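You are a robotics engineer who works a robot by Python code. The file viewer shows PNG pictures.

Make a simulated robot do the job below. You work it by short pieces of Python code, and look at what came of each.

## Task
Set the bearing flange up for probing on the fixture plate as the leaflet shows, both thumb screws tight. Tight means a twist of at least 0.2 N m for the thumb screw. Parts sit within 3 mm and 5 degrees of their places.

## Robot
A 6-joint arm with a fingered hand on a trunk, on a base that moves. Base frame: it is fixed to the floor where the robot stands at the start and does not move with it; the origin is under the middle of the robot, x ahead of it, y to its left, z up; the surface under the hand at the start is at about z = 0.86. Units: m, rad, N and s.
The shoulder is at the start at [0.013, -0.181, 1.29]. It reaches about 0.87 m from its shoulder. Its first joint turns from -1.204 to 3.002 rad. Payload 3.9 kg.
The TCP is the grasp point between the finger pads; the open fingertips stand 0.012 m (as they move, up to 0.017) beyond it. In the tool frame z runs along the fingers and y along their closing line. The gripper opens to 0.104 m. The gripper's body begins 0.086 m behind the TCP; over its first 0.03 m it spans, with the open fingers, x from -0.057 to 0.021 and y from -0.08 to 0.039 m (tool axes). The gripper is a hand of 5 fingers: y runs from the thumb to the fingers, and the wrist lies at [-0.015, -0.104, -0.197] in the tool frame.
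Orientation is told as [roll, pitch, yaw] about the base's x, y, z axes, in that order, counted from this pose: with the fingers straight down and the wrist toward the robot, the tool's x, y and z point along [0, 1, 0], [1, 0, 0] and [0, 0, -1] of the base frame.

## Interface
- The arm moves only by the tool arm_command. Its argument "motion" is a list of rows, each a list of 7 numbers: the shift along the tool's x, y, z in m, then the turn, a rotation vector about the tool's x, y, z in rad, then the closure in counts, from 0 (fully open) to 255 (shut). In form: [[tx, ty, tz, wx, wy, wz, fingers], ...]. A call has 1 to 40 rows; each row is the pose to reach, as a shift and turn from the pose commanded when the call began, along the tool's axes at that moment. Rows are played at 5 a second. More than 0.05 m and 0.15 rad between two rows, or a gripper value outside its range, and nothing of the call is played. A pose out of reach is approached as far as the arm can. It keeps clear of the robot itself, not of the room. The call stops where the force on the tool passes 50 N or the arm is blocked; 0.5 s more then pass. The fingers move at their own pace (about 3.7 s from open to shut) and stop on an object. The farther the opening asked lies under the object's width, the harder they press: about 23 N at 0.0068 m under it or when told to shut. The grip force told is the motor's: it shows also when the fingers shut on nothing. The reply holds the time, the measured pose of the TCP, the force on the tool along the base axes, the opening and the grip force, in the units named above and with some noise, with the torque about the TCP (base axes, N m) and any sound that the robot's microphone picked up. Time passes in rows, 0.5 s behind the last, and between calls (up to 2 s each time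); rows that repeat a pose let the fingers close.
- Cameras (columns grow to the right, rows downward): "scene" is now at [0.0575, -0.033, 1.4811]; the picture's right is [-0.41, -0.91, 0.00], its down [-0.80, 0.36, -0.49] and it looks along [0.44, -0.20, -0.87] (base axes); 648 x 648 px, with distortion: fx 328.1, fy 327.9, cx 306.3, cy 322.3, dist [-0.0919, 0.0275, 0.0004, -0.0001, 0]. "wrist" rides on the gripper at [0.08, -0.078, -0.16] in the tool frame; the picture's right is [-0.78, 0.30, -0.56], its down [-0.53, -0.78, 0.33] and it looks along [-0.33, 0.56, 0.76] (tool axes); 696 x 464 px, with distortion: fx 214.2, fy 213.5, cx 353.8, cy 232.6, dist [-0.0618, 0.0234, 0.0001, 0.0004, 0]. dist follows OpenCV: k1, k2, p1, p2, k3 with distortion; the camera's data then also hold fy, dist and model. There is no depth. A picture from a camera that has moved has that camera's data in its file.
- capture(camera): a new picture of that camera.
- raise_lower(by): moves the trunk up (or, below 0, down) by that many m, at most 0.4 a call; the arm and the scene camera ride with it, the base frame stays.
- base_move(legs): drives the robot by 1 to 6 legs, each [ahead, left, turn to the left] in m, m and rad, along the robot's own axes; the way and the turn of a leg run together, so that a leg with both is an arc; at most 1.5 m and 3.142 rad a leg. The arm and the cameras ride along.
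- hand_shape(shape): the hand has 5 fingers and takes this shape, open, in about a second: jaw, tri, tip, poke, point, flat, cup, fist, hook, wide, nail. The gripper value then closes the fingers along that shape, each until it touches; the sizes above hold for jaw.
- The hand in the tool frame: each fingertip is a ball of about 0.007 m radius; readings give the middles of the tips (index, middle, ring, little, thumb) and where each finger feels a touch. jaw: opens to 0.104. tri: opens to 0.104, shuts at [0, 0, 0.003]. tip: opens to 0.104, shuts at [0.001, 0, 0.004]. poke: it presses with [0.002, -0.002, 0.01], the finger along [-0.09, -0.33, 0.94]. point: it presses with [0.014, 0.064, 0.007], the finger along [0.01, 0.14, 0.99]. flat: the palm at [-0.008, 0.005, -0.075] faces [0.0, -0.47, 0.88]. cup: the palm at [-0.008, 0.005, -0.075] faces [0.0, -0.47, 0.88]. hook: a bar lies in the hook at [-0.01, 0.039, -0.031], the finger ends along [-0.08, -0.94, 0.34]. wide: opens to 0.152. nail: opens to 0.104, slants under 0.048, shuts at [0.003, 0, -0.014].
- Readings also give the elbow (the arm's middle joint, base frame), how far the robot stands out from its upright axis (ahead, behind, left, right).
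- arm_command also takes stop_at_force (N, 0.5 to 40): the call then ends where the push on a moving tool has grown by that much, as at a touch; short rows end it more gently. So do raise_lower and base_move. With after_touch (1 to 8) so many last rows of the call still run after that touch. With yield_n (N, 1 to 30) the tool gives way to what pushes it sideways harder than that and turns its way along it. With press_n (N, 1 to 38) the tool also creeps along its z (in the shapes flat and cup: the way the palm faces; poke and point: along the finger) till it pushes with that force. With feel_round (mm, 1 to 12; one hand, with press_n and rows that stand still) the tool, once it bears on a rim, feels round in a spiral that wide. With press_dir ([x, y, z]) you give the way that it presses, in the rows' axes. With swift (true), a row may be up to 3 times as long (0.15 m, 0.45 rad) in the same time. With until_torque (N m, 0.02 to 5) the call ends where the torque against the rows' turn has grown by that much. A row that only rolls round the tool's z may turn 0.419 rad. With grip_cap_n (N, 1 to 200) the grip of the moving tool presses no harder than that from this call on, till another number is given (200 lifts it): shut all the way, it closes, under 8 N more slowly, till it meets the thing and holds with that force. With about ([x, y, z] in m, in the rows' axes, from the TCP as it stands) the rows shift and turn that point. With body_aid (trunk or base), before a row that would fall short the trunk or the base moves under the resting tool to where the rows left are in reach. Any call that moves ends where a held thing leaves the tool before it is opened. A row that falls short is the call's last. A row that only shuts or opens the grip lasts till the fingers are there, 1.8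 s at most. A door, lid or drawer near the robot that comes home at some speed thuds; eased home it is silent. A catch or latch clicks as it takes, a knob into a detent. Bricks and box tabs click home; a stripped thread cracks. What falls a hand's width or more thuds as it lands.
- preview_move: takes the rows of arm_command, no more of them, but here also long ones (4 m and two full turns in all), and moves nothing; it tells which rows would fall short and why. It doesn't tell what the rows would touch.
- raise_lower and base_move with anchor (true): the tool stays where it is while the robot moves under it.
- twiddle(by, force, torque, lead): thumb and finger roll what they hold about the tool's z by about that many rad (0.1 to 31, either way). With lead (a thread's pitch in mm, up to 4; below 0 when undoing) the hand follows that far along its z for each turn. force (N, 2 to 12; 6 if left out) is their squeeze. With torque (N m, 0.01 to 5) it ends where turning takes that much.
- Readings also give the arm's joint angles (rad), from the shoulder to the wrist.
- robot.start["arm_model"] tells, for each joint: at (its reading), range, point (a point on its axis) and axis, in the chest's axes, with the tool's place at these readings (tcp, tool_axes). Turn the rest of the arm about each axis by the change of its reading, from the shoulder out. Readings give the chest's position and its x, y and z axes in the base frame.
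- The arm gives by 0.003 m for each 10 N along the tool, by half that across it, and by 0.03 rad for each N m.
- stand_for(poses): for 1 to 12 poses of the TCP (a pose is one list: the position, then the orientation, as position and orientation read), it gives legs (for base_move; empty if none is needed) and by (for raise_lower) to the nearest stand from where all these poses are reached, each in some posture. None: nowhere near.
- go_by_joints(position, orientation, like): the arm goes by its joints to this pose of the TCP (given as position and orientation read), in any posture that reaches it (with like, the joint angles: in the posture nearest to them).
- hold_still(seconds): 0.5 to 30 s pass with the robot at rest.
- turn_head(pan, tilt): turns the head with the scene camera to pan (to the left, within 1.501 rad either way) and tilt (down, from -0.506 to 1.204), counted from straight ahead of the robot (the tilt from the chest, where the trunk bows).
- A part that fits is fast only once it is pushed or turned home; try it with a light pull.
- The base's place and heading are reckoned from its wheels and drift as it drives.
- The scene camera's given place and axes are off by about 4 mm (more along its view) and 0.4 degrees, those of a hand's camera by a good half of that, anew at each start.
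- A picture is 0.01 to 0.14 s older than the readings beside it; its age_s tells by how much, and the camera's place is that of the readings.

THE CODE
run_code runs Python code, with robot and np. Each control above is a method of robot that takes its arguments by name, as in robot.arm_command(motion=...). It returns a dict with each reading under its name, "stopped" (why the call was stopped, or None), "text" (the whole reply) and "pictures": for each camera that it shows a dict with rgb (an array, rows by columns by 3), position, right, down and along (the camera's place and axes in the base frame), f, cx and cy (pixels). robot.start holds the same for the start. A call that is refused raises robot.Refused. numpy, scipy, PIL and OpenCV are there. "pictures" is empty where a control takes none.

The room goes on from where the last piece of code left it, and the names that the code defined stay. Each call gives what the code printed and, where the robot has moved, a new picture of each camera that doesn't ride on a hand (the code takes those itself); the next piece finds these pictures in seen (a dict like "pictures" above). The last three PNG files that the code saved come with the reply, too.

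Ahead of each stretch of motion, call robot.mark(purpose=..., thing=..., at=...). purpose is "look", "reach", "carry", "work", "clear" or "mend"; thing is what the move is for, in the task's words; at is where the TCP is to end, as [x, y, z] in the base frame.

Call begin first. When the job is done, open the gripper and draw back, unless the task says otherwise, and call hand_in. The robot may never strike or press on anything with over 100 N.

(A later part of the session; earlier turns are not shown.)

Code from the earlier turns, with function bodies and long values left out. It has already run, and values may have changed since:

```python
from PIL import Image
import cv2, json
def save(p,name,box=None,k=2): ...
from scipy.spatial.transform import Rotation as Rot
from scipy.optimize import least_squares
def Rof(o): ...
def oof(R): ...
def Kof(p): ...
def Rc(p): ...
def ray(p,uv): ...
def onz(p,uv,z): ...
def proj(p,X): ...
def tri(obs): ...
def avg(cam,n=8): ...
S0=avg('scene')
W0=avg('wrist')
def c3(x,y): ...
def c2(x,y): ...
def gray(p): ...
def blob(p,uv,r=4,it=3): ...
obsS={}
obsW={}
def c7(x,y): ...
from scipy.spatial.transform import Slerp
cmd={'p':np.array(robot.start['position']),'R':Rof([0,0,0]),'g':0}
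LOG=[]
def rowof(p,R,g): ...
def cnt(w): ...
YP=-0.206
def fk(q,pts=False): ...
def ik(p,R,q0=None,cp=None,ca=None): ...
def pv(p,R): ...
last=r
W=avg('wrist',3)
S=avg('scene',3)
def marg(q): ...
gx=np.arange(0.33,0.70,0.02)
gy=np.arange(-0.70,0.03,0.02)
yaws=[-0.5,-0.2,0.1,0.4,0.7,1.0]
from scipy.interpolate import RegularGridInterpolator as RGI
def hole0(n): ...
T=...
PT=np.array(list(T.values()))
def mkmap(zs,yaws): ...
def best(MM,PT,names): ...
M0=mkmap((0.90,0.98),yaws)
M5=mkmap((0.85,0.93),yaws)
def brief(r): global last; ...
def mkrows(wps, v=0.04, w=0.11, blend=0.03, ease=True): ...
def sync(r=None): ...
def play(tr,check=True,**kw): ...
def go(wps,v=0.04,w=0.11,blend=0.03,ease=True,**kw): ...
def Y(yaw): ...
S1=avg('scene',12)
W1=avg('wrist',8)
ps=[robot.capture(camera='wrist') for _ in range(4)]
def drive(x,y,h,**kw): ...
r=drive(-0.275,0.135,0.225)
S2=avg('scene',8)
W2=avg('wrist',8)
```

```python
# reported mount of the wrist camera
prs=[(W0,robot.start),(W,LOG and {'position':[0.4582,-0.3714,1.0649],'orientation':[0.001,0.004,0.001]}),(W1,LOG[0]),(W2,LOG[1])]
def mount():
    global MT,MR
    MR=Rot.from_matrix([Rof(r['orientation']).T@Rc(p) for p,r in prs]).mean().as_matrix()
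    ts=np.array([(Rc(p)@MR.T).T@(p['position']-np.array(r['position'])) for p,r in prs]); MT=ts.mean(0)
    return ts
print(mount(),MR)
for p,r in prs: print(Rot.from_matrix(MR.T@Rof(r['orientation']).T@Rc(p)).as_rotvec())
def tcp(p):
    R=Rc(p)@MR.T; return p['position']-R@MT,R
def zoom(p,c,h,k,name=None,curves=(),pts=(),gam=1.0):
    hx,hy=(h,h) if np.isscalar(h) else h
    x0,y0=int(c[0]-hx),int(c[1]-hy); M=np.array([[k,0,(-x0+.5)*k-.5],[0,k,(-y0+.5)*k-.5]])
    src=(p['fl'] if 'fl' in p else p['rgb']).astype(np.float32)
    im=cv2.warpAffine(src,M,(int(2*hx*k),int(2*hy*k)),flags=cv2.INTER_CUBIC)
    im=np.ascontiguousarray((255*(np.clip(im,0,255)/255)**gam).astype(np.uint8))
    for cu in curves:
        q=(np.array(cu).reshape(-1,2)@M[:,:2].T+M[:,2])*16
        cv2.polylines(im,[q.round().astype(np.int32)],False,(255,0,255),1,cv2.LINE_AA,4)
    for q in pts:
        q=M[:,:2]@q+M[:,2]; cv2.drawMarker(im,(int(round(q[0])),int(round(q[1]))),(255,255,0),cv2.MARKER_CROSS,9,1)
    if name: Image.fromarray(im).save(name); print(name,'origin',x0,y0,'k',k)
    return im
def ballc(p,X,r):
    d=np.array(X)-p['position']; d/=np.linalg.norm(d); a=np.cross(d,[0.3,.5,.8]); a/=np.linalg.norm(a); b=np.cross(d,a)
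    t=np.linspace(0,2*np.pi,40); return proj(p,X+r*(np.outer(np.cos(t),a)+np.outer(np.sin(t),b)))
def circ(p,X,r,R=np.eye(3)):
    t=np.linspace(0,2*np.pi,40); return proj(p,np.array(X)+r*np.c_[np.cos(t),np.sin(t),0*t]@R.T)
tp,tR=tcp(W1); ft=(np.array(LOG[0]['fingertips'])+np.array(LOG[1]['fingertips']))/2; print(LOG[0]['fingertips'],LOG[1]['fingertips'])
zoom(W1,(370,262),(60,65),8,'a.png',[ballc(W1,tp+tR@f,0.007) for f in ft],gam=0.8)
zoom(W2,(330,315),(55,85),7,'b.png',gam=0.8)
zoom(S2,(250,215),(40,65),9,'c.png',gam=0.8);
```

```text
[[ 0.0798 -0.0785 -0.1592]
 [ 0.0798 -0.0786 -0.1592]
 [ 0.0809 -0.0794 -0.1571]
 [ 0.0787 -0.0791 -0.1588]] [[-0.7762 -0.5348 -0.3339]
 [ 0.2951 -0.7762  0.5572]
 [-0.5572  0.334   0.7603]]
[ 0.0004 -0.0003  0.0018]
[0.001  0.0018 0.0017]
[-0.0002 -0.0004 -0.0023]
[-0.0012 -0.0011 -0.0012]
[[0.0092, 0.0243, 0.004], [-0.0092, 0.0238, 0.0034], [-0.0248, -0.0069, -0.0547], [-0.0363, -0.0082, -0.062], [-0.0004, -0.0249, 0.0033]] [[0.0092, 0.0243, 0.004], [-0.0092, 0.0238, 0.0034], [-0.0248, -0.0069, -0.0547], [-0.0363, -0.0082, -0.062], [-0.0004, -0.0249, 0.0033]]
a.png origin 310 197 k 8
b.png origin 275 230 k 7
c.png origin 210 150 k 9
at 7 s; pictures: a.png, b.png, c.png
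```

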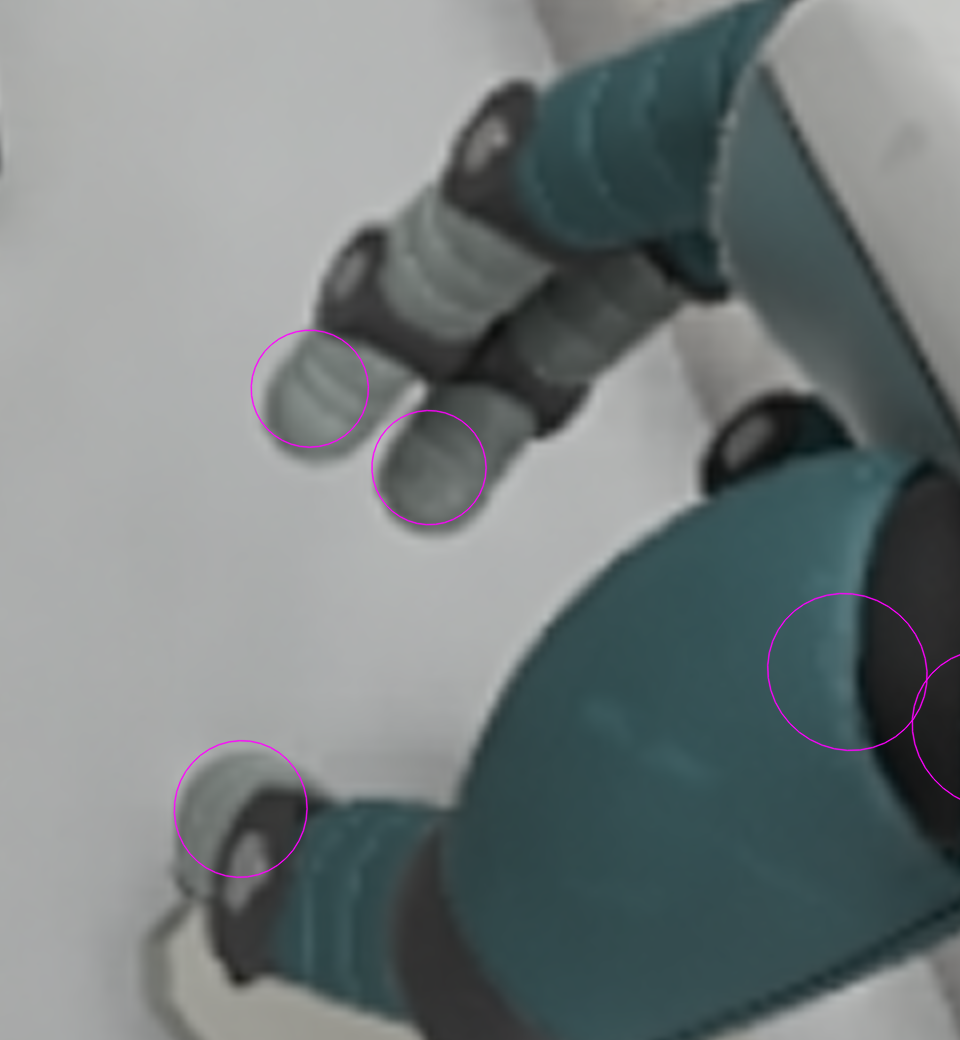

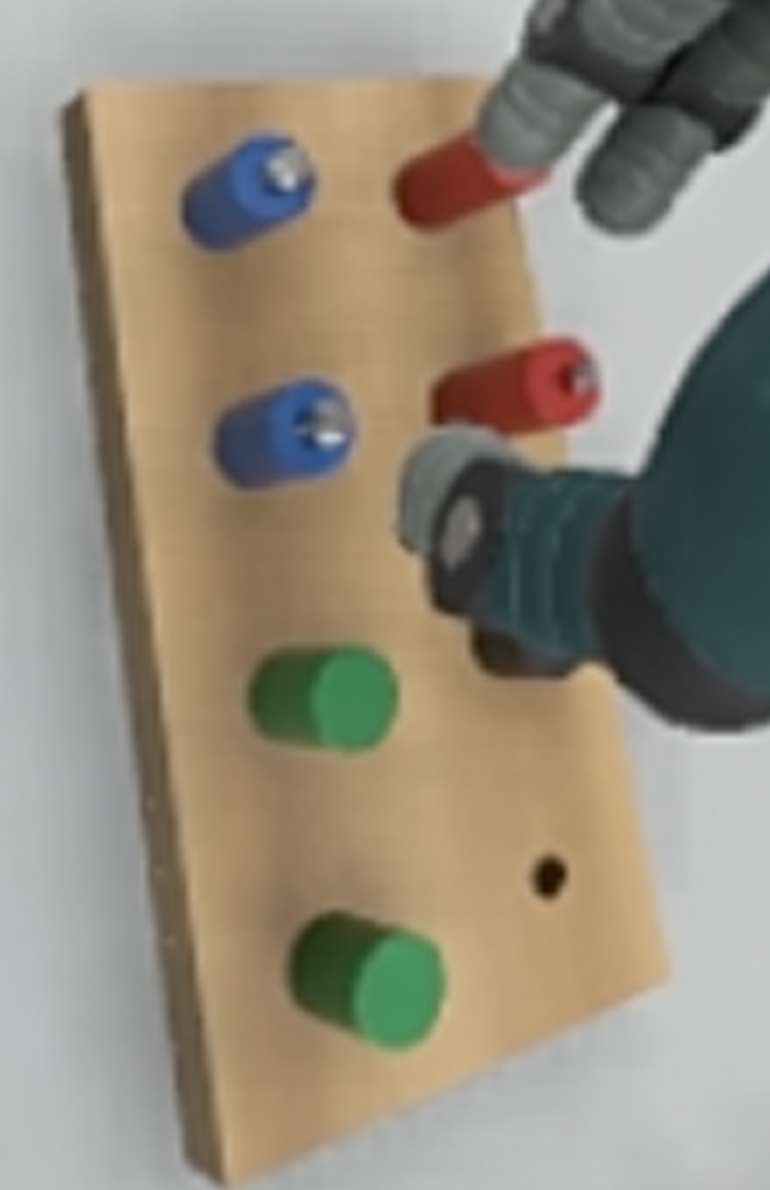

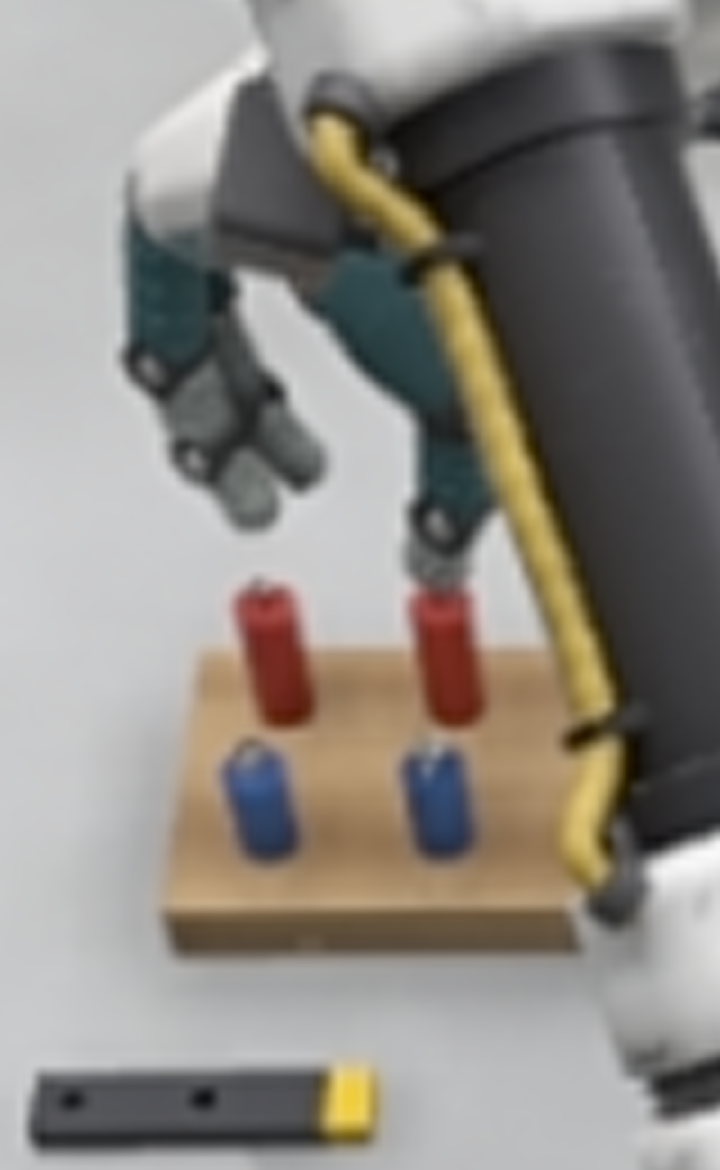

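```python
for p in (W0,W,W1,W2,S0,S,S1,S2): print(p['position'],p['along'],p['right'])
for l in LOG: print(l['chest position'],l['chest axes'],l['trunk travel left (down, up)'],l['elbow'])
print([ (blob(W,obsW[k],5)-blob(W0,obsW[k],5)).round(2) for k in [(4,3),(4,8),(2,5)]])
print([ (blob(S1,obsS[k],3.5)-blob(S0,obsS[k],3.5)).round(2) for k in [(4,0),(4,8),(0,0)]])
```

```text
[ 0.3796 -0.2918  1.2243] [ 0.5563 -0.3337 -0.7611] [ 0.2957 -0.7764  0.5566]
[ 0.3799 -0.2917  1.2243] [ 0.5559 -0.3335 -0.7615] [ 0.2957 -0.7768  0.556 ]
[ 0.492  -0.1202  1.1695] [ 0.6496  0.0034 -0.7602] [ 0.6561 -0.5077  0.5584]
[0.2369 0.1182 1.171 ] [ 0.6309  0.146  -0.762 ] [ 0.7525 -0.3543  0.5552]
[ 0.0575 -0.033   1.4811] [ 0.4431 -0.2032 -0.8732] [-0.4135 -0.9105  0.0021]
[ 0.0576 -0.033   1.4811] [ 0.4431 -0.2032 -0.8732] [-0.4135 -0.9105  0.0021]
[ 0.0592 -0.0305  1.4811] [ 0.4421 -0.2047 -0.8733] [-0.4135 -0.9105  0.0041]
[-0.2057  0.1135  1.4811] [ 0.476  -0.1043 -0.8732] [-0.2067 -0.9784  0.0041]
[-0.0248, -0.0037, 1.289] [[0.9999, 0.0, -0.0139], [0.0, 1.0, 0.0018], [0.0139, -0.0018, 0.9999]] [-0.392, 0.065] [0.2477, -0.1589, 1.0582]
[-0.294, 0.1227, 1.29] [[0.9762, 0.2164, -0.0138], [-0.2164, 0.9763, 0.0017], [0.0138, 0.0013, 0.9999]] [-0.392, 0.065] [0.0079, 0.0318, 1.058]
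[array([0.14, 0.22]), array([0.12, 0.15]), array([0.24, 0.19])]
[array([0.83, 0.02]), array([0.7 , 0.12]), array([0.9 , 0.02])]
at 7 s; pictures: none, as the robot has not moved
```

```python
MT=np.array([0.0798,-0.0784,-0.1595])
def zp(o,k,x,y): return np.array([(x+.5)/k-.5+o[0],(y+.5)/k-.5+o[1]])
CAL={'wrist':np.zeros(6),'scene':np.zeros(6),'plate':np.array([0.288,-0.106,0.88,YP,0.035]),'drift':{0:np.zeros(3),1:np.zeros(3)},'pn':{}}
STAND=1; REF=1; PICS={}
def reg(name,p,cam,stand=None):
    p['cam']=cam; p['stand']=STAND if stand is None else stand; p['name']=name; p.setdefault('holes',{}); p.setdefault('pts',{}); PICS[name]=p; return p
def rv(x): return cv2.Rodrigues(np.array(x,float))[0]
def Rz(a): return rv([0,0,a])
PIV=np.array([0.33,-0.26,0])
def cor(p,C=None,ref=True,pn=True):
    # corrected camera, in the reference stand's frame (ref) or in its own odometry frame
    C=C or CAL; e=C[p['cam']]; R=Rc(p); o=p['position']+R@e[:3]; R=R@rv(e[3:])
    n=C['pn'].get(p['name'])
    if pn and n is not None: o=o+n[:3]; R=rv(n[3:])@R
    if ref:
        d=C['drift'][p['stand']]; D=Rz(d[2]); o=D@(o-PIV)+PIV+[d[0],d[1],0]; R=D@R
    q=dict(p); q.update(position=o,right=R[:,0],down=R[:,1],along=R[:,2]); return q
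def holeX(ij,C=None):
    pl=(C or CAL)['plate']
    if isinstance(ij,str): ij=('ABCDE'.index(ij[0]),int(ij[1])-1)
    ij=np.array(ij,float).reshape(-1,2)
    return np.squeeze(pl[:3]+pl[4]*np.c_[ij[:,0],-ij[:,1],0*ij[:,0]]@Rz(pl[3]).T)
def findholes(p,skip=(),only=None,tol=1.2,sh=(0,0)):
    q=cor(p); out={}; off={}; g=gray(p)
    for i in range(5):
        for j in range(9):
            nm='ABCDE'[i]+str(j+1)
            if nm in skip or nm in('B2','D8') or (only and nm not in only): continue
            X=holeX((i,j)); c=(X-q['position'])@Rc(q)
            if c[2]<0.02 or np.hypot(c[0],c[1])/c[2]>2.1: continue
            uv=proj(q,X); r=np.linalg.norm(circ(q,X,0.0036)-uv,axis=1).max()
            b=blob(p,uv+sh,r+1.5,5)
            if b is None: continue
            ring=circ(q,X,0.0036*(r+2.2)/r+0.001)+(b-uv)
            if ring.min()<1 or ring[:,0].max()>g.shape[1]-2 or ring[:,1].max()>g.shape[0]-2: continue
            val=cv2.remap(g.astype(np.float32),ring[:,0].astype(np.float32)[None],ring[:,1].astype(np.float32)[None],cv2.INTER_LINEAR)
            if val.std()>9: continue
            out[(i,j)]=b; off[(i,j)]=b-uv
    if out:
        m=np.median(list(off.values()),0); out={k:b for k,b in out.items() if np.linalg.norm(off[k]-m)<tol+1.5}
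        print(p['name'],'holes',len(out),'median offset',m)
    p['holes']=out
for n,p,c,s in[('S0',S0,'scene',0),('S1',S1,'scene',0),('W0',W0,'wrist',0),('W1',W1,'wrist',0),('S2',S2,'scene',1),('W2',W2,'wrist',1)]:
    reg(n,p,c,s); findholes(p,tol=3)
TOOLOBS=[(ft[0],zp((310,197),8,320,403)),(ft[1],zp((310,197),8,434,476)),(ft[4],zp((310,197),8,243,820))]
FP={}
def BA(verbose=True):
    pics=[p for p in PICS.values() if p['holes'] or p['pts']]
    names=sorted({k for p in pics for k in p['pts'] if sum(k in q['pts'] for q in pics)>1})
    for k in names:
        if k not in FP: FP[k]=tri([(cor(p),p['pts'][k]) for p in pics if k in p['pts']])[0]
    sts=[s for s in CAL['drift'] if s!=REF]
    x0=np.r_[CAL['wrist'],CAL['scene'],CAL['plate'],np.ravel([CAL['drift'][s] for s in sts]),np.ravel([CAL['pn'].get(p['name'],np.zeros(6)) for p in pics]),np.ravel([FP[k] for k in names])]
    def un(x):
        C={'wrist':x[:6],'scene':x[6:12],'plate':x[12:17],'drift':{REF:np.zeros(3)},'pn':{}}; k=17
        for s in sts: C['drift'][s]=x[k:k+3]; k+=3
        for p in pics: C['pn'][p['name']]=x[k:k+6]; k+=6
        return C,{n:x[k+3*i:k+3*i+3] for i,n in enumerate(names)}
    def f(x,rep=False):
        C,P=un(x); r=[C['wrist']/([.002]*3+[.004]*3),C['scene']/([.004,.004,.007]+[.007]*3),[(C['plate'][4]-.035)/1e-5]]
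        for s in sts: r.append(C['drift'][s]/[.02,.02,.03])
        for p in pics:
            q=cor(p,C); r.append(C['pn'][p['name']]/([.0005]*3+[.001]*3)); e1=e2=np.zeros(2)
            if p['holes']: e1=(proj(q,holeX(list(p['holes']),C))-np.array(list(p['holes'].values()))).ravel(); r.append(e1/0.2)
            ks=[k for k in p['pts'] if k in P]
            if ks: e2=(proj(q,[P[k] for k in ks])-np.array([p['pts'][k] for k in ks])).ravel(); r.append(e2/0.35)
            if rep: print(p['name'],len(p['holes']),'rms %.2f %.2f'%(np.sqrt((e1**2).mean()),np.sqrt((e2**2).mean())),C['pn'][p['name']]*1000)
        q=toolcam(C); e=np.ravel([proj(q,a)-b for a,b in TOOLOBS]); r.append(e/0.5)
        if rep: print('tool',e)
        return np.concatenate(r)
    s=least_squares(f,x0,x_scale=1e-3,loss='soft_l1',f_scale=2,max_nfev=25); C,P=un(s.x); CAL.update(C); FP.update(P)
    if verbose:
        f(s.x,True); sd=np.sqrt(np.diag(np.linalg.inv(s.jac.T@s.jac)))
        print('wrist',C['wrist']*1000,sd[:6]*1000,'\nscene',C['scene']*1000,'\nplate',C['plate'],sd[12:16],'\ndrift',C['drift']); print(FP)
def toolcam(C=None,p=None):
    e=(C or CAL)['wrist']; R=MR@rv(e[3:]); q=dict(p or W0); q.update(position=MT+MR@e[:3],right=R[:,0],down=R[:,1],along=R[:,2]); return q
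S0['pts']={'rh':blob(S0,c7(788,301),3.5),'g1':c7(612,457),'g2':c7(786,420),'f1':blob(S0,c3(739,426),3),'f2':blob(S0,c3(833,321),3),'sn_h':c7(148,886)}
S1['pts']={'rh':blob(S1,c7(788,301),3.5)}
W0['pts']={'f1':blob(W0,c2(515,331),4),'f2':blob(W0,c2(663,357),3)}
W1['pts']={'f2':blob(W1,c2(823,695),4)}
W2['pts']={'rh':blob(W2,zp((275,230),7,548,877),4.5),'g1':zp((275,230),7,355,699),'g2':zp((275,230),7,399,989),'sn_h':c2(484,463)}
S2['pts']={'sn_h':zp((210,150),9,72,1100)}
BA()
```

```text
S0 holes 43 median offset [-1.6639 -1.0896]
S1 holes 15 median offset [-2.065  -1.1338]
W0 holes 30 median offset [0.0451 1.5797]
W1 holes 3 median offset [-1.3669  4.5914]
S2 holes 39 median offset [-2.6744 -2.014 ]
W2 holes 2 median offset [4.5394 0.3174]
S0 43 rms 0.06 0.13 [-0.0006 -0.0277  0.0123  0.0796  0.0599  0.0584]
S1 15 rms 0.05 0.03 [-0.0515  0.0559 -0.0226  0.0056  0.1311  0.1067]
W0 30 rms 0.08 0.10 [-0.0925 -0.268  -0.0873 -0.309   0.077  -0.3138]
W1 3 rms 0.07 0.12 [ 0.1497  0.2362  0.422   0.185  -0.1501  0.1299]
S2 39 rms 0.06 0.11 [ 0.0246 -0.032   0.0386 -0.0456 -0.1669 -0.2464]
W2 2 rms 0.08 0.10 [-0.0285  0.0329 -0.3496  0.1314  0.1215  0.1777]
tool [-0.6605 -0.4959  0.0192  0.2512  0.3417  0.2234]
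wrist [-1.1305 -0.3306  1.2244  1.2007 -1.0083 -0.3966] [0.4453 0.5334 1.3424 2.0993 1.8091 1.8854] 
scene [ 1.4503  0.7097 -8.9084 -1.8343  2.43    3.2172] 
plate [ 0.2933 -0.1081  0.8807 -0.2031  0.035 ] [0.0011 0.0008 0.0012 0.0026] 
drift {1: array([0., 0., 0.]), 0: array([ 0.0063, -0.0013,  0.0036])}
{'f1': array([ 0.6428, -0.217 ,  0.873 ]), 'f2': array([ 0.7309, -0.3458,  0.8725]), 'g1': array([0.3533, 0.0588, 0.9077]), 'g2': array([0.3439, 0.0117, 0.9069]), 'rh': array([0.3926, 0.002 , 0.8808]), 'sn_h': array([0.302 , 0.2153, 0.8717])}
at 7 s; pictures: none, as the robot has not moved
```

```python
from scipy.ndimage import map_coordinates
from scipy.spatial import ConvexHull
def samp(p,uv):
    im=p['fl'] if 'fl' in p else p['rgb'].astype(float); uv=np.array(uv)
    return np.stack([map_coordinates(im[...,c],[uv[...,1],uv[...,0]],order=1,mode='nearest') for c in range(3)],-1)
TT=np.linspace(0,2*np.pi,48,endpoint=False)
def cylpts(b,ax,r,h):
    ax=np.array(ax,float)/np.linalg.norm(ax); a=np.cross(ax,[0,1.,0]); a/=np.linalg.norm(a); c=np.cross(ax,a)
    ring=r*(np.outer(np.cos(TT),a)+np.outer(np.sin(TT),c)); return np.r_[b+ring,b+ring+h*ax]
def hull(q,X):
    uv=proj(q,X); return uv[ConvexHull(uv).vertices]
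def sdist(H,P):
    e=np.roll(H,-1,0)-H; n=np.c_[e[:,1],-e[:,0]]; n/=np.linalg.norm(n,axis=1)[:,None]+1e-12
    return ((P[:,None]-H[None])*n[None]).sum(2).max(1)
def edges(q,H,inside,outside=None,span=2.5,step=1.0,minc=22):
    Hc=np.r_[H,H[:1]]; s=np.r_[0,np.cumsum(np.linalg.norm(np.diff(Hc,axis=0),axis=1))]; t=np.arange(0,s[-1],step)
    at=lambda t:np.c_[np.interp(t%s[-1],s,Hc[:,0]),np.interp(t%s[-1],s,Hc[:,1])]
    P=at(t); d=at(t+.7)-at(t-.7); N=np.c_[d[:,1],-d[:,0]]; N/=np.linalg.norm(N,axis=1)[:,None]
    o=np.arange(-span,span+.01,.125); C=samp(q,P[:,None]+o[None,:,None]*N[:,None]); out=[]
    for k in range(len(P)):
        ci,co=C[k,:4].mean(0),C[k,-4:].mean(0); dd=co-ci
        if np.linalg.norm(dd)<minc or not inside(ci) or inside(co) or (outside and not outside(co,P[k])): continue
        v=(C[k]-ci)@dd/(dd@dd)
        if v.min()<-0.25 or v.max()>1.3: continue
        ix=np.where((v[:-1]<.5)&(v[1:]>=.5))[0]
        if len(ix)!=1: continue
        i=ix[0]; out.append(P[k]+N[k]*(o[i]+.125*(.5-v[i])/(v[i+1]-v[i])))
    return np.array(out).reshape(-1,2)
COL={'b':lambda c:c[2]>c[0]+18 and c[2]>c[1]*1.2,'g':lambda c:c[1]>c[0]*1.2 and c[1]>c[2]*1.25,'r':lambda c:c[0]>1.75*c[1] and c[0]>50,'s':lambda c:c.max()<75 and c[0]>c[1]-6}
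def fitcyl(qs,x0,col,sig,outside=None,show=None,k=9):
    # x=[bx,by,bz,r,h,tiltx,tilty]
    x0=np.array(x0,float); x=x0.copy(); sig=np.array(sig,float)
    mk=lambda x:cylpts(x[:3],[x[5],x[6],1],x[3],x[4])
    for span in (4,3,2.25,2.25):
        E=[edges(q,hull(q,mk(x)),COL[col],outside,span) for q in qs]
        f=lambda x:np.concatenate([sdist(hull(q,mk(x)),e)/0.4 for q,e in zip(qs,E)]+[(x-x0)/sig])
        s=least_squares(f,x,x_scale=sig,loss='soft_l1',diff_step=None); x=s.x
    if show is not None:
        for q,e in zip(qs,E):
            H=hull(q,mk(x)); im=zoom(q,H.mean(0),22,k,None,[np.r_[H,H[:1]]],gam=.8); c=H.mean(0)
            for a in e: cv2.circle(im,(int((a[0]-int(c[0]-22)+.5)*k),int((a[1]-int(c[1]-22)+.5)*k)),1,(255,255,0),-1)
            show.append(im)
    return x,[len(e) for e in E]
def sheet(ims,name,n=3):
    while len(ims)%n: ims=ims+[ims[0]*0]
    Image.fromarray(np.vstack([np.hstack(ims[i:i+n]) for i in range(0,len(ims),n)])).save(name)
g1,g2,rh=FP['g1'][:2],FP['g2'][:2],FP['rh'][:2]; dv=g1-g2; du=rh-g2; print(np.linalg.norm(dv),np.linalg.norm(du))
RK={'g2':g2,'g1':g1,'b2':g2+2*dv,'b1':g2+3*dv,'sp':rh+dv,'r2':rh+2*dv,'r1':rh+3*dv}
ims=[]
for n,ps,h in[('g2',[S0,W2],.026),('g1',[S0,W2],.026),('b2',[S0,W2,S2],.026),('b1',[S0,W2,S2],.026),('r2',[S0,W2,S2],.038),('r1',[S0,S2],.038)]:
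    x,ne=fitcyl([cor(p) for p in ps],[*RK[n],.8808,.008,h,0,0],n[0],[.01,.01,.002,.002,.01,1e-4,1e-4],show=ims if n[0]=='b' else None); print(n,RK[n],x,ne)
sheet(ims,'a.png')
d=ray(cor(S0),c7(562,237))[0]; o=cor(S0)['position']; t=((RK['sp']-o[:2])@d[:2])/(d[:2]@d[:2]); print('sphere',o+t*d,RK['sp'],88/7/328*t*(d@cor(S0)['along']))
```

```text
0.04795531960542701 0.049674616828184026
g2 [0.3439 0.0117] [ 0.3435  0.0122  0.881   0.0087  0.0276 -0.     -0.    ] [40, 66]
g1 [0.3533 0.0588] [ 0.3531  0.0592  0.8808  0.0086  0.0285 -0.     -0.    ] [41, 61]
b2 [0.3628 0.1058] [ 0.3628  0.1062  0.881   0.0086  0.0274  0.     -0.    ] [32, 43, 35]
b1 [0.3722 0.1528] [ 0.3722  0.1531  0.8812  0.0085  0.0281  0.     -0.    ] [36, 48, 36]
r2 [0.4115 0.0961] [0.412  0.0961 0.8805 0.0085 0.0393 0.     0.    ] [45, 48, 43]
r1 [0.4209 0.1431] [0.4211 0.143  0.8816 0.0084 0.0392 0.     0.    ] [46, 41]
sphere [0.4022 0.0487 0.9428] [0.4021 0.049 ] 0.02345685971272214
at 7 s; pictures: a.png
```

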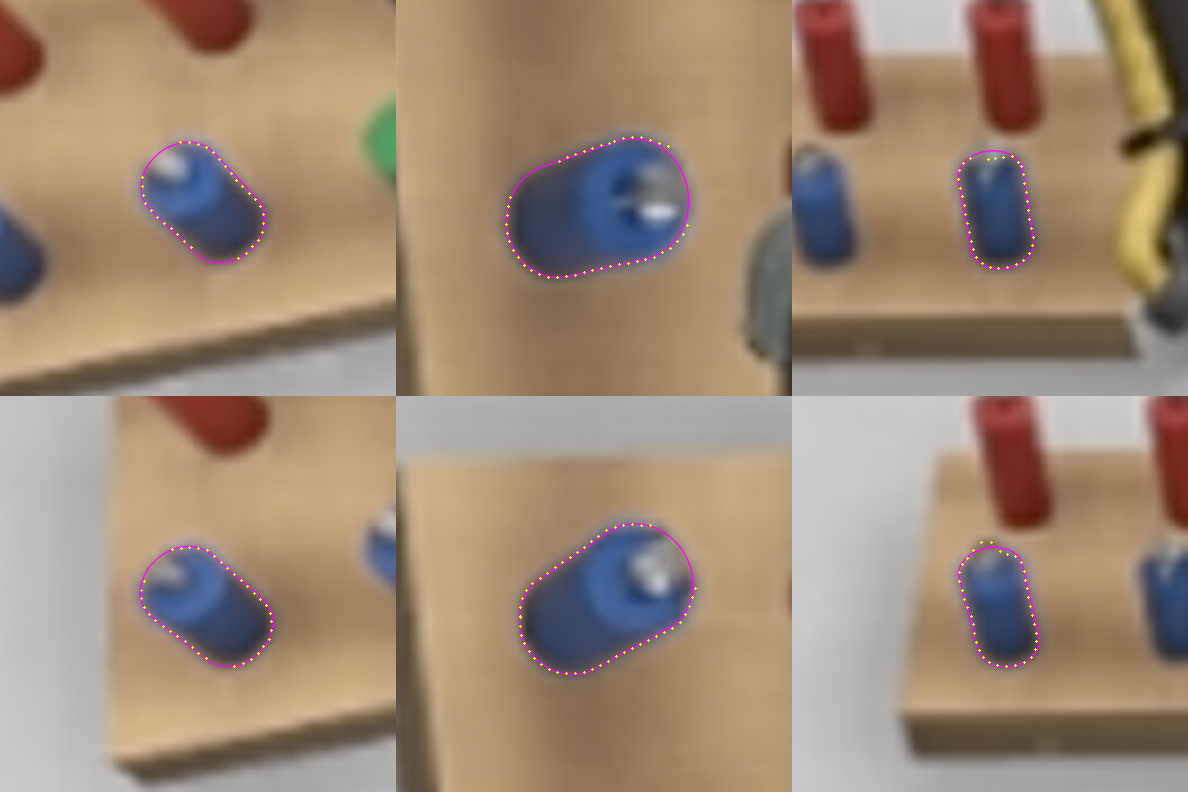

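```python
tp,tR=tcp(W2)
for n,a,b in[('DIP',(345,280),(192,463)),('PIP',(487,143),(147,365)),('thIP',(245,865),(432,520)),('tip i',(320,403),(252,502)),('tip m',(434,476),(300,462))]:
    X,e=tri([(cor(W2),zp((310,197),8,*a)),(cor(S2),zp((210,150),9,*b))]); print(n,tR.T@(X-tp),e)
q=toolcam(); d=ray(q,zp((310,197),8,742,440))[0]
for x in(-0.012,-0.017,-0.022): print('ring cap',q['position']+d*(x-q['position'][0])/d[0])
zoom(S2,(245,185),(35,35),14,'c.png',gam=0.6);
```

```text
DIP [ 0.0185  0.0294 -0.0125] [array([ 0.0437, -0.3685]), array([0.1544, 0.0577])]
PIP [ 0.0208  0.034  -0.0394] [array([ 0.2849, -0.5429]), array([0.1939, 0.1717])]
thIP [ 0.0112 -0.0368 -0.0221] [array([0.0704, 0.0921]), array([-0.035 ,  0.0191])]
tip i [0.0091 0.0231 0.0028] [array([0.016 , 0.1522]), array([-0.0687, -0.0085])]
tip m [-0.0099  0.0248  0.0052] [array([0.0614, 0.2014]), array([-0.0965,  0.0069])]
ring cap [-0.012   0.0145 -0.0478]
ring cap [-0.017   0.0195 -0.0418]
ring cap [-0.022   0.0245 -0.0359]
c.png origin 210 150 k 14
at 7 s; pictures: c.png
```

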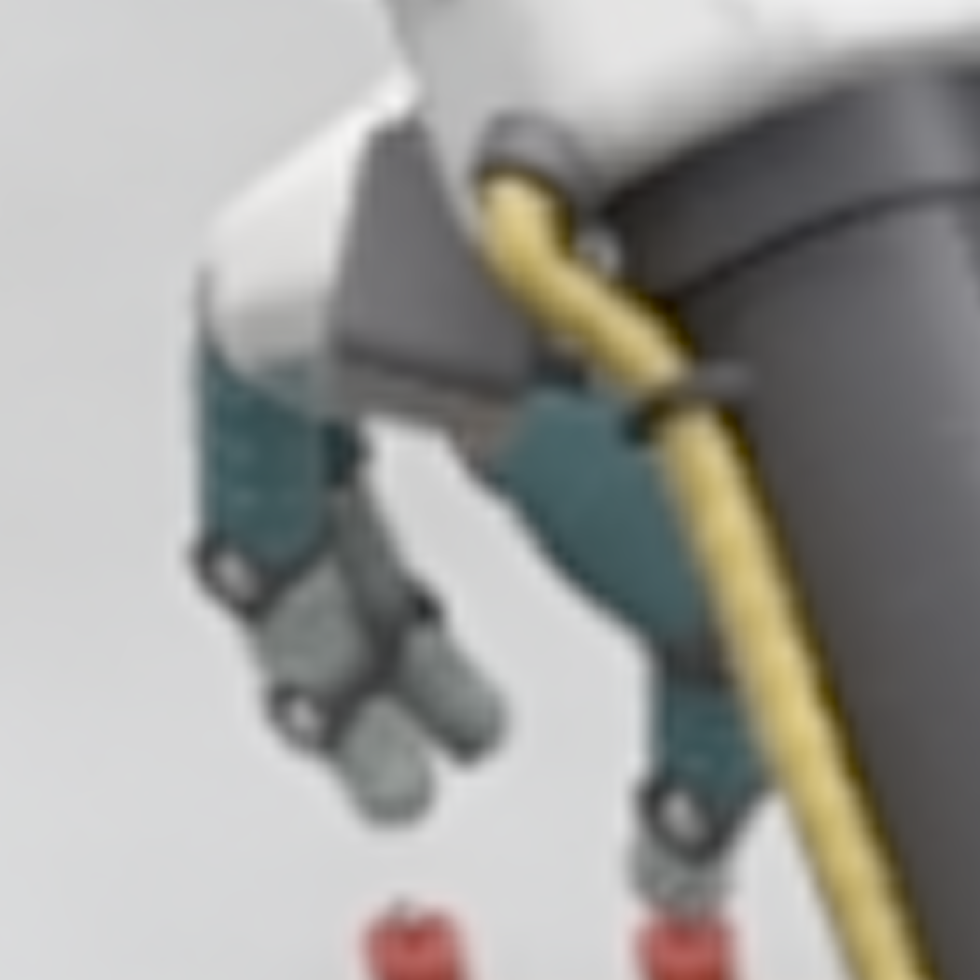

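```python
RK.update({'g2':np.array([0.3435,0.0122]),'g1':np.array([0.3531,0.0592]),'b2':np.array([0.3628,0.1062]),'b1':np.array([0.3723,0.1531]),'r2':np.array([0.4118,0.0961]),'r1':np.array([0.4212,0.143]),'sp':np.array([0.4022,0.049])})
ZP=0.8808; HH={'b':.028,'g':.028,'r':.0395,'s':.02}
def handballs(op=0.030,shape='tri'):
    d=(op-0.034)/2
    ch=[[(.009,.024+d,.004,.007),(.010,.029+d*.8,-.0125,.0085),(.011,.034+d*.3,-.039,.0095),(.012,.025,-.08,.011)],
        [(-.009,.024+d,.0035,.007),(-.009,.032+d*.8,-.013,.0085),(-.009,.040+d*.3,-.041,.0095),(-.009,.028,-.08,.011)],
        [(-.029,.025,-.08,.01),(-.028,.022,-.04,.0095),(-.026,-.003,-.038,.0085),(-.025,-.007,-.055,.007)],
        [(-.047,.02,-.085,.01),(-.043,.012,-.05,.009),(-.04,-.005,-.047,.008),(-.036,-.008,-.062,.007)],
        [(0,-.025-d,.003,.007),(.001,-.037-d*.4,-.022,.01),(0,-.04,-.05,.013),(0,-.045,-.09,.02)]]
    if shape!='tri':
        ch[1]=[(-.009,.028,-.08,.011),(-.009,.026,-.037,.0095),(-.009,-.003,-.035,.0085),(-.009,-.008,-.053,.007)]
        ch[0]=[(.002,.024+d,.004,.007),(.004,.029+d*.8,-.0125,.0085),(.007,.034+d*.3,-.039,.0095),(.012,.025,-.08,.011)]
    return np.vstack([np.linspace(c[i],c[i+1],8) for c in ch for i in range(len(c)-1)])
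def postballs(n,xy):
    k=n[0]; B=[[*xy,ZP+z,.0087] for z in np.arange(0,HH[k]-.003,.003)]
    if k in'br': B+=[[*xy,ZP+HH[k]+.005,.004]]
    if k=='s': B+=[[*xy,ZP+z,.003] for z in np.arange(.02,.055,.003)]+[[*xy,.943,.0115]]
    return np.array(B)
def clear(p,R,obs,op=0.030,shape='tri'):
    if not len(obs): return .099
    H=handballs(op,shape); X=H[:,:3]@R.T+p
    return (np.linalg.norm(X[:,None]-obs[None,:,:3],axis=2)-H[:,3:4]-obs[None,:,3]).min()
def ikw(p,R,q0=None):
    cp=np.array(last['chest position']); ca=np.array(last['chest axes']).T
    bst=None
    for s in ([q0] if q0 is not None else [last['joint angles'],[0.5,0.8,0,1.1,1.0,-1.1,-0.5],[0.3,0.2,0,1.6,0.2,-1.4,0]]):
        q,e,m,_=ik(p,R,s,cp,ca); mm=min(marg(q),m) if e<1e-3 else -9
        if bst is None or mm>bst[1]: bst=(q,mm)
    return bst
seq=[('b2','B3'),('b1','D7'),('g2','D4'),('g1','B6'),('r1','B1'),('r2','D9')]
inr=dict(RK); onp={}; YW=np.arange(-1.0,2.01,0.2); print('      '+''.join('%8.1f'%y for y in YW))
for n,h in seq:
    z=ZP+HH[n[0]]-0.0045; xy=inr.pop(n)
    for nm,c,ob in[(n,xy,inr),(h,holeX(h)[:2],onp)]:
        O=np.vstack([postballs(k,v) for k,v in ob.items()]) if ob else []
        print('%-6s'%nm+''.join('%4d/%3d'%(1000*clear([*c,z],Y(y),O),max(-99,100*min(ikw([*c,z],Y(y))[1],ikw([*c,z+.06],Y(y))[1]))) for y in YW))
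    onp[n]=holeX(h)[:2]
```

```text
-1.0    -0.8    -0.6    -0.4    -0.2    -0.0     0.2     0.4     0.6     0.8     1.0     1.2     1.4     1.6     1.8     2.0
b2       9/ -3   5/ -5   3/ -6   3/ -5   3/ -3   0/  0   1/  3   4/  8   9/ 14   6/ 20   4/ 25   4/ 27   3/ 21   3/ 12   3/-99   6/-99
B3      99/ 26  99/ 33  99/ 39  99/ 46  99/ 48  99/ 49  99/ 48  99/ 46  99/ 43  99/ 40  99/ 35  99/ 29  99/ 21  99/  8  99/ -4  99/-99
b1       9/ -8   5/ -9   3/ -9   3/ -9   3/ -8   0/ -6   0/ -2   4/  2  10/  7  10/ 13  13/ 18  15/ 21  15/ 14  16/  0  18/-99  17/-99
D7     105/ 24 108/ 27 113/ 29 119/ 30 126/ 30 133/ 28 134/ 24 128/ 18 123/  6 118/-99 113/-99 110/-99 109/-99 109/-99 106/-99 104/-99
g2      17/  5  22/  5  28/  5  25/  7  19/ 11  15/ 15  13/ 21  13/ 27   9/ 33   6/ 39   4/ 36   5/ 29   5/ 21   3/ 13   3/  6   6/-99
D4      32/ 25  29/ 29  28/ 32  30/ 33  33/ 34  39/ 34  45/ 32  51/ 29  57/ 23  59/ 16  54/ -3  48/-99  43/-99  39/-99  35/-99  33/-99
g1       3/  0  -2/  0  -5/  0  -5/  0  -6/  2 -10/  6  -8/ 11  -1/ 17  -5/ 23  -5/ 29  -7/ 34  -7/ 31  -6/ 24  -5/ 18   0/  7   6/-99
B6      33/ 33  34/ 44  32/ 46  30/ 42  31/ 32  34/ 23  38/ 19  39/ 20  39/ 24  40/ 30  41/ 25  42/ 17  45/  3  47/-99  41/-99  35/-99
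r1       9/-99  14/ -7  19/ -1  22/  0  23/  2  23/  5  24/  8  23/ 12  17/ 17  12/ 16   7/ 10   3/ -6   2/-99   4/-99   7/-99  13/-99
B1      32/ 25  36/ 30  40/ 33  44/ 38  45/ 43  45/ 47  47/ 49  44/ 47  39/ 45  35/ 42  31/ 38  28/ 30  27/ 19  28/  8  31/ -1  35/-99
r2      -2/ -1  -2/  3   0/  4   2/  6   2/  8   2/ 10   4/ 14   9/ 19  12/ 24   4/ 23  -2/ 18  -8/  9 -11/-99  -8/-99  -1/-99   5/-99
D9      39/ 21  44/ 24  49/ 26  54/ 26  49/ 24  44/ 20  40/ 13  36/-99  32/-99  30/-99  29/-99  30/-99  29/-99  28/-99  28/-99  30/-99
at 7 s; pictures: none, as the robot has not moved
```

```python
robot.mark(purpose='reach',thing='blue locating post',at=[*RK['b2'],0.9045])
def look(name,n=5,scene=False):
    p=reg(name,avg('wrist',n),'wrist'); prs.append((p,last)); tp,tR=tcp(p); print(name,'tcp',tp,oof(tR),'cmd',cmd['p'],oof(cmd['R']))
    if scene: reg('S'+name,avg('scene',n),'scene')
    return p
def resync(p): cmd['p'],cmd['R']=tcp(p)
resync(W2)
Rg=Y(0.63); pg=np.r_[RK['b2'],0.9045]-Rg[:,1]*0.0015
r=go([(pg+[0,0,0.034],Rg,cnt(0.031))],v=0.03)
p=look('W3')
def rackfit(p,n,ims=None):
    x,ne=fitcyl([cor(p,pn=False)],[*RK[n],ZP,.0085,HH[n[0]],0,0],n[0],[.01,.01,1e-4,.001,.0005,1e-4,1e-4],show=ims); print(n,x[:5],'d',(x[:2]-RK[n])*1000,ne); return x
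ims=[]
for n in('b2','b1','g1','g2'): rackfit(p,n,ims)
sheet(ims,'a.png',4); zoom(p,(345,290),(110,110),5,'b.png',gam=.8);
```

```text
time: 8.4 | position: [0.3618, 0.1075, 0.9368] | orientation: [0.0, -0.004, 0.632] | wrist_force: [0.2, -0.6, 0.5] | moment: [-0.03, -0.01, -0.01] | grip_width: 0.0316 | grip_force: 0.1 | joint angles: [0.63, -0.068, 0.0, 1.422, 0.18, -1.435, -0.361] | joints allow a turn about the tool's z of: [0.698, -1.222]
W3 tcp [0.3617 0.1072 0.9356] [ 0.0015 -0.0016  0.6327] cmd [0.3616 0.1053 0.9385] [0.   0.   0.63]
b2 [0.3626 0.1072 0.8808 0.0087 0.0281] d [-0.1923  0.9991] [52]
b1 [0.3722 0.1541 0.8808 0.0085 0.0282] d [-0.0745  0.9998] [57]
g1 [0.352  0.0603 0.8808 0.0079 0.0295] d [-1.0802  1.0656] [73]
g2 [0.3436 0.0134 0.8808 0.0088 0.0275] d [0.1497 1.2355] [83]
b.png origin 235 180 k 5
at 8 s; pictures: scene, a.png, b.png
```

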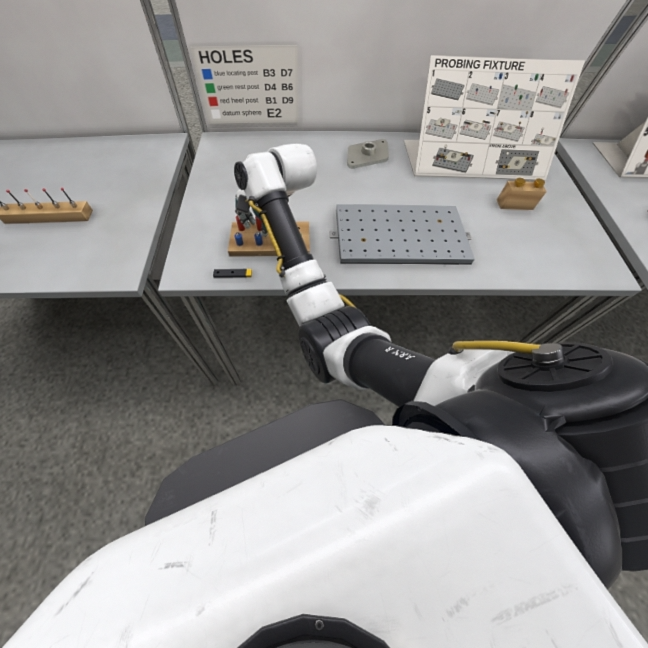

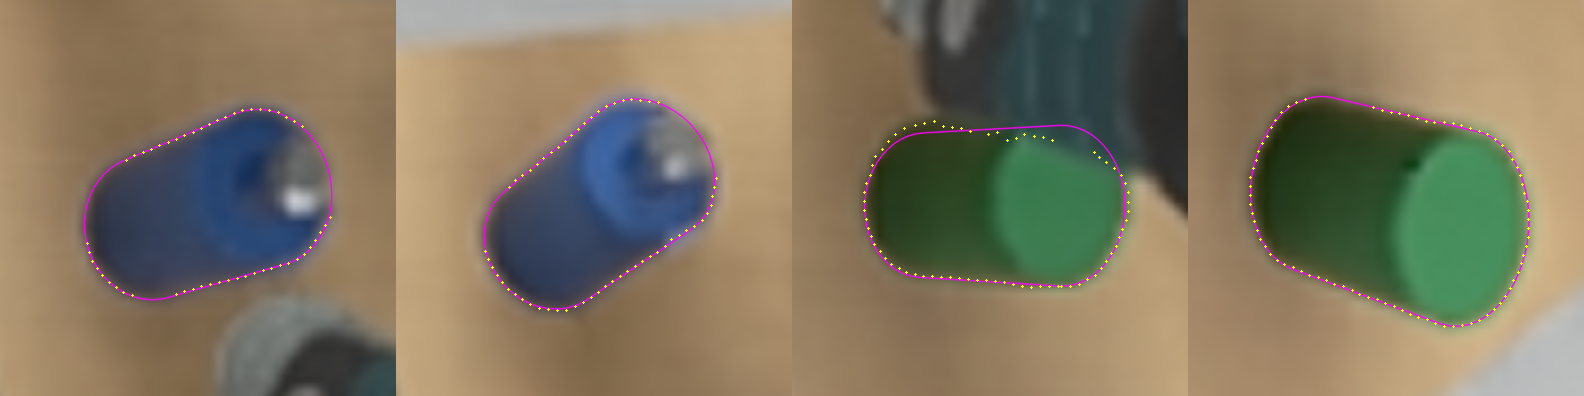

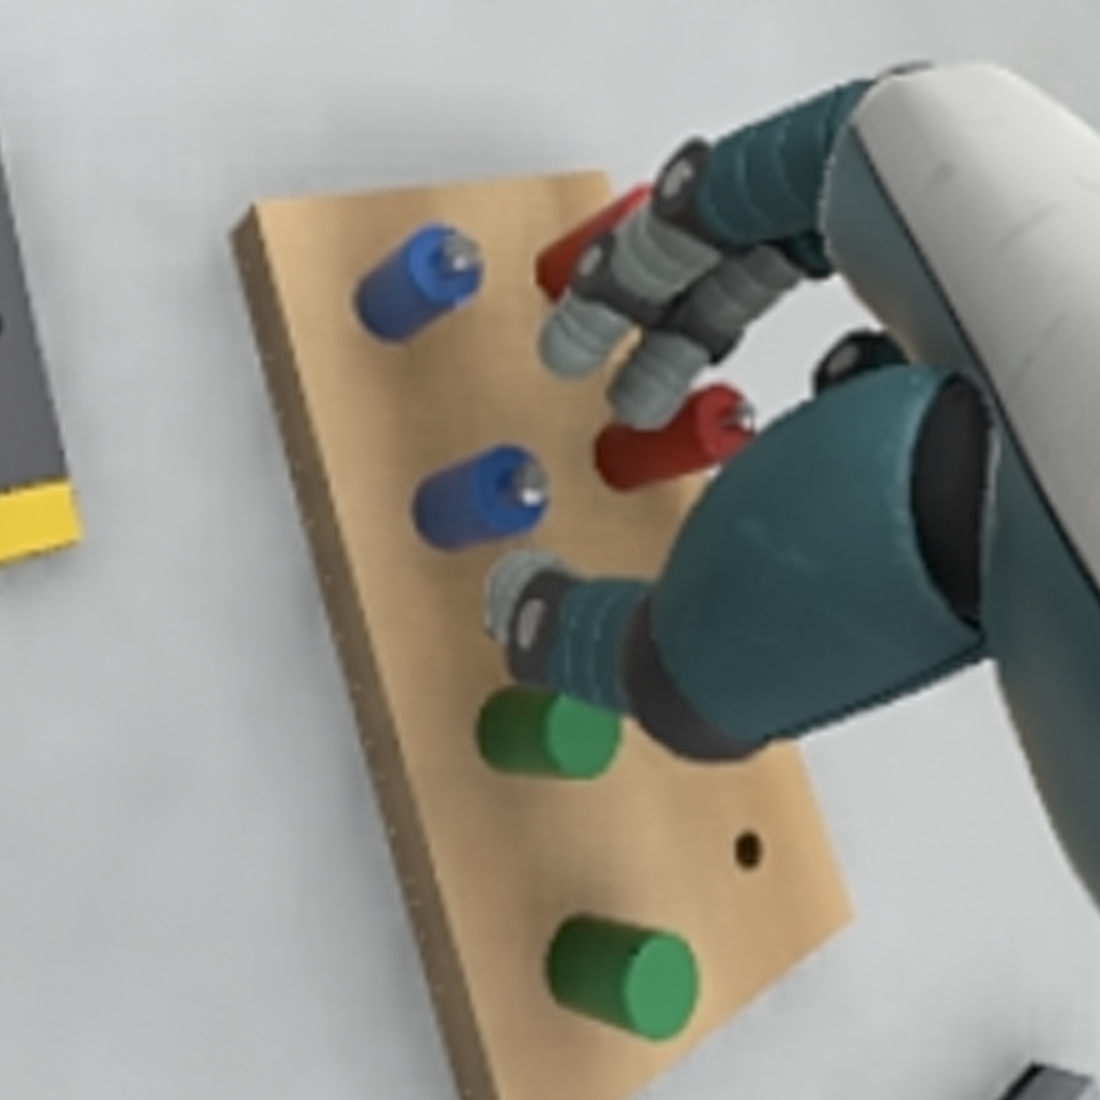

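```python
resync(p)
pg=np.r_[0.3627,0.1072,0.9045]-Rg[:,1]*0.0015
r=go([(pg,Rg,None)],v=0.015)
p=look('W4',3); x=rackfit(p,'b2'); tp,tR=tcp(p); print('post in tool',tR.T@(x[:3]-tp)); rackfit(p,'b1')
zoom(p,(345,280),(70,70),7,'b.png',gam=.8);
```

```text
time: 9.8 | position: [0.3631, 0.1053, 0.9067] | orientation: [-0.001, -0.004, 0.632] | wrist_force: [-0.3, -0.4, 0.1] | moment: [0.01, 0.0, 0.02] | grip_width: 0.0316 | grip_force: 0.1 | joint angles: [0.606, -0.061, 0.0, 1.367, 0.188, -1.356, -0.379] | joints allow a turn about the tool's z of: [0.698, -1.047]
W4 tcp [0.3624 0.1048 0.9069] [ 0.0014 -0.0012  0.633 ] cmd [0.3615 0.1063 0.9045] [0.   0.   0.63]
b2 [0.3627 0.1065 0.8808 0.0086 0.0285] d [-0.0685  0.3174] [72]
post in tool [0.0011 0.0012 0.0261]
b1 [0.3726 0.1536 0.8808 0.0086 0.028 ] d [0.3096 0.4708] [66]
b.png origin 275 210 k 7
at 10 s; pictures: scene, b.png
```

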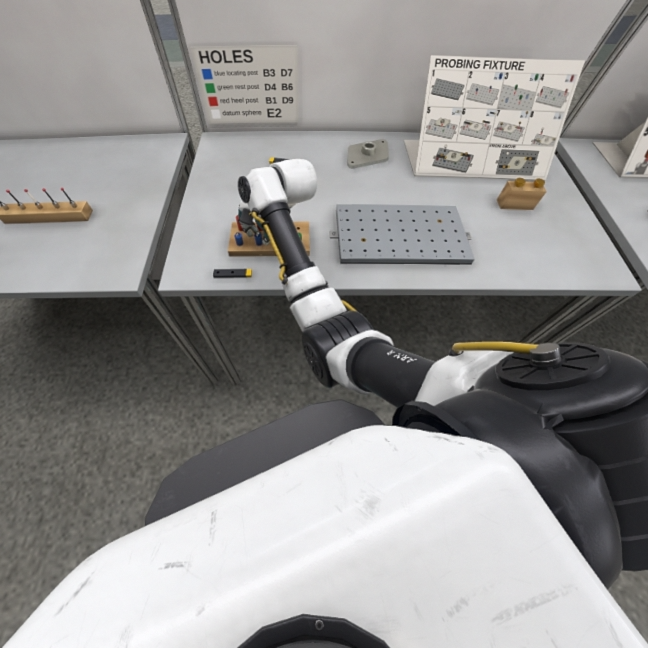

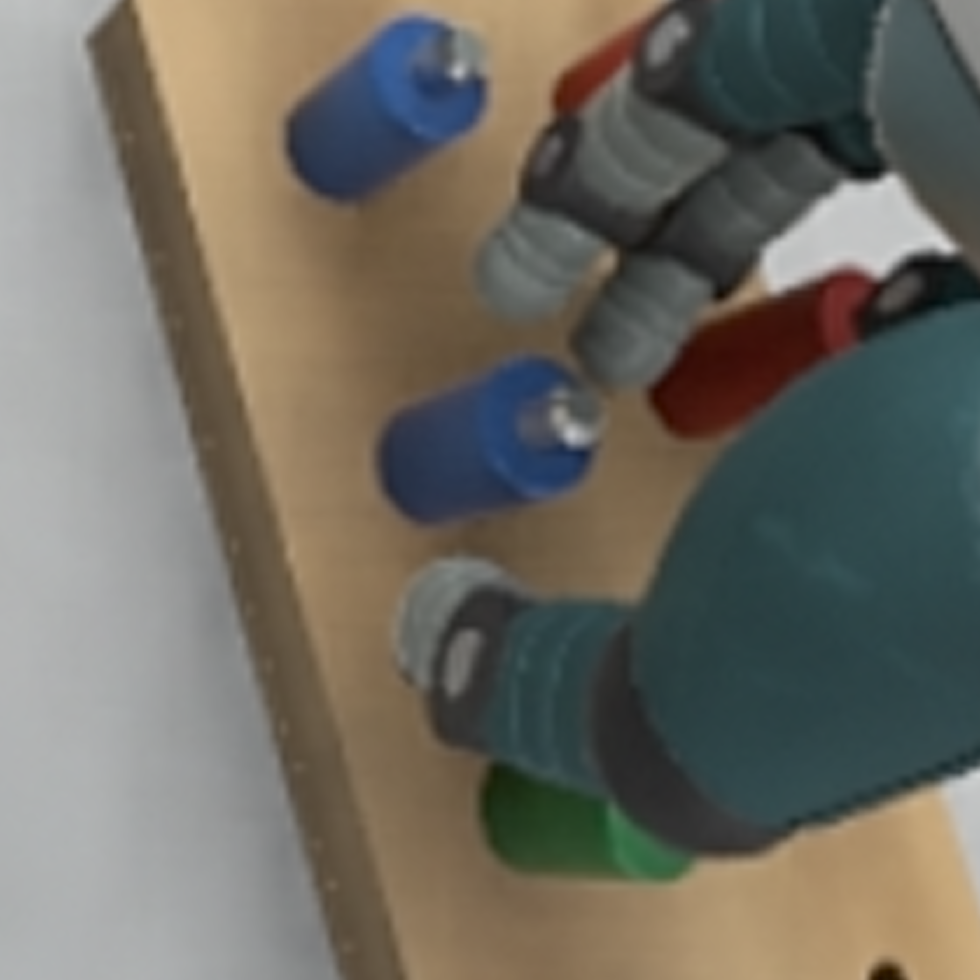

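```python
cmd['p']=np.array([0.3622,0.1047,0.9070]); cmd['R']=Rof([0.0005,-0.0015,0.632])
pg=cmd['p']+tR@[0.0009,-0.0002,0.002]
r=play([(pg,Rg,cnt(0.026)),(pg,Rg,255),(pg,Rg,255)],grip_cap_n=14); print(r['fingertips'])
p=look('W5',3); zoom(p,(345,280),(70,70),7,'b.png',gam=.8);
```

```text
time: 11.9 | position: [0.362, 0.1042, 0.9053] | orientation: [-0.005, 0.002, 0.624] | wrist_force: [0.7, -0.1, 0.4] | mean force: [1.17, 0.13, -0.13] | moment: [0.0, -0.02, 0.03] | grip_width: 0.0116 | grip_force: 13.9 | touch: [[0.0057, 0.0086, 0.0039], [-0.0054, 0.0084, 0.006], -, -, [0.0011, -0.0069, 0.0021]] | joint angles: [0.602, -0.065, 0.0, 1.367, 0.173, -1.353, -0.374] | joints allow a turn about the tool's z of: [0.698, -1.047]
[[0.0082, 0.0126, 0.004], [-0.0091, 0.0116, 0.0039], [-0.0249, -0.0064, -0.062], [-0.0357, -0.0069, -0.0679], [-0.0002, -0.0118, 0.0019]]
W5 tcp [0.3623 0.1051 0.9054] [-0.003   0.0049  0.6225] cmd [0.3615 0.1053 0.905 ] [0.   0.   0.63]
b.png origin 275 210 k 7
at 12 s; pictures: scene, b.png
```

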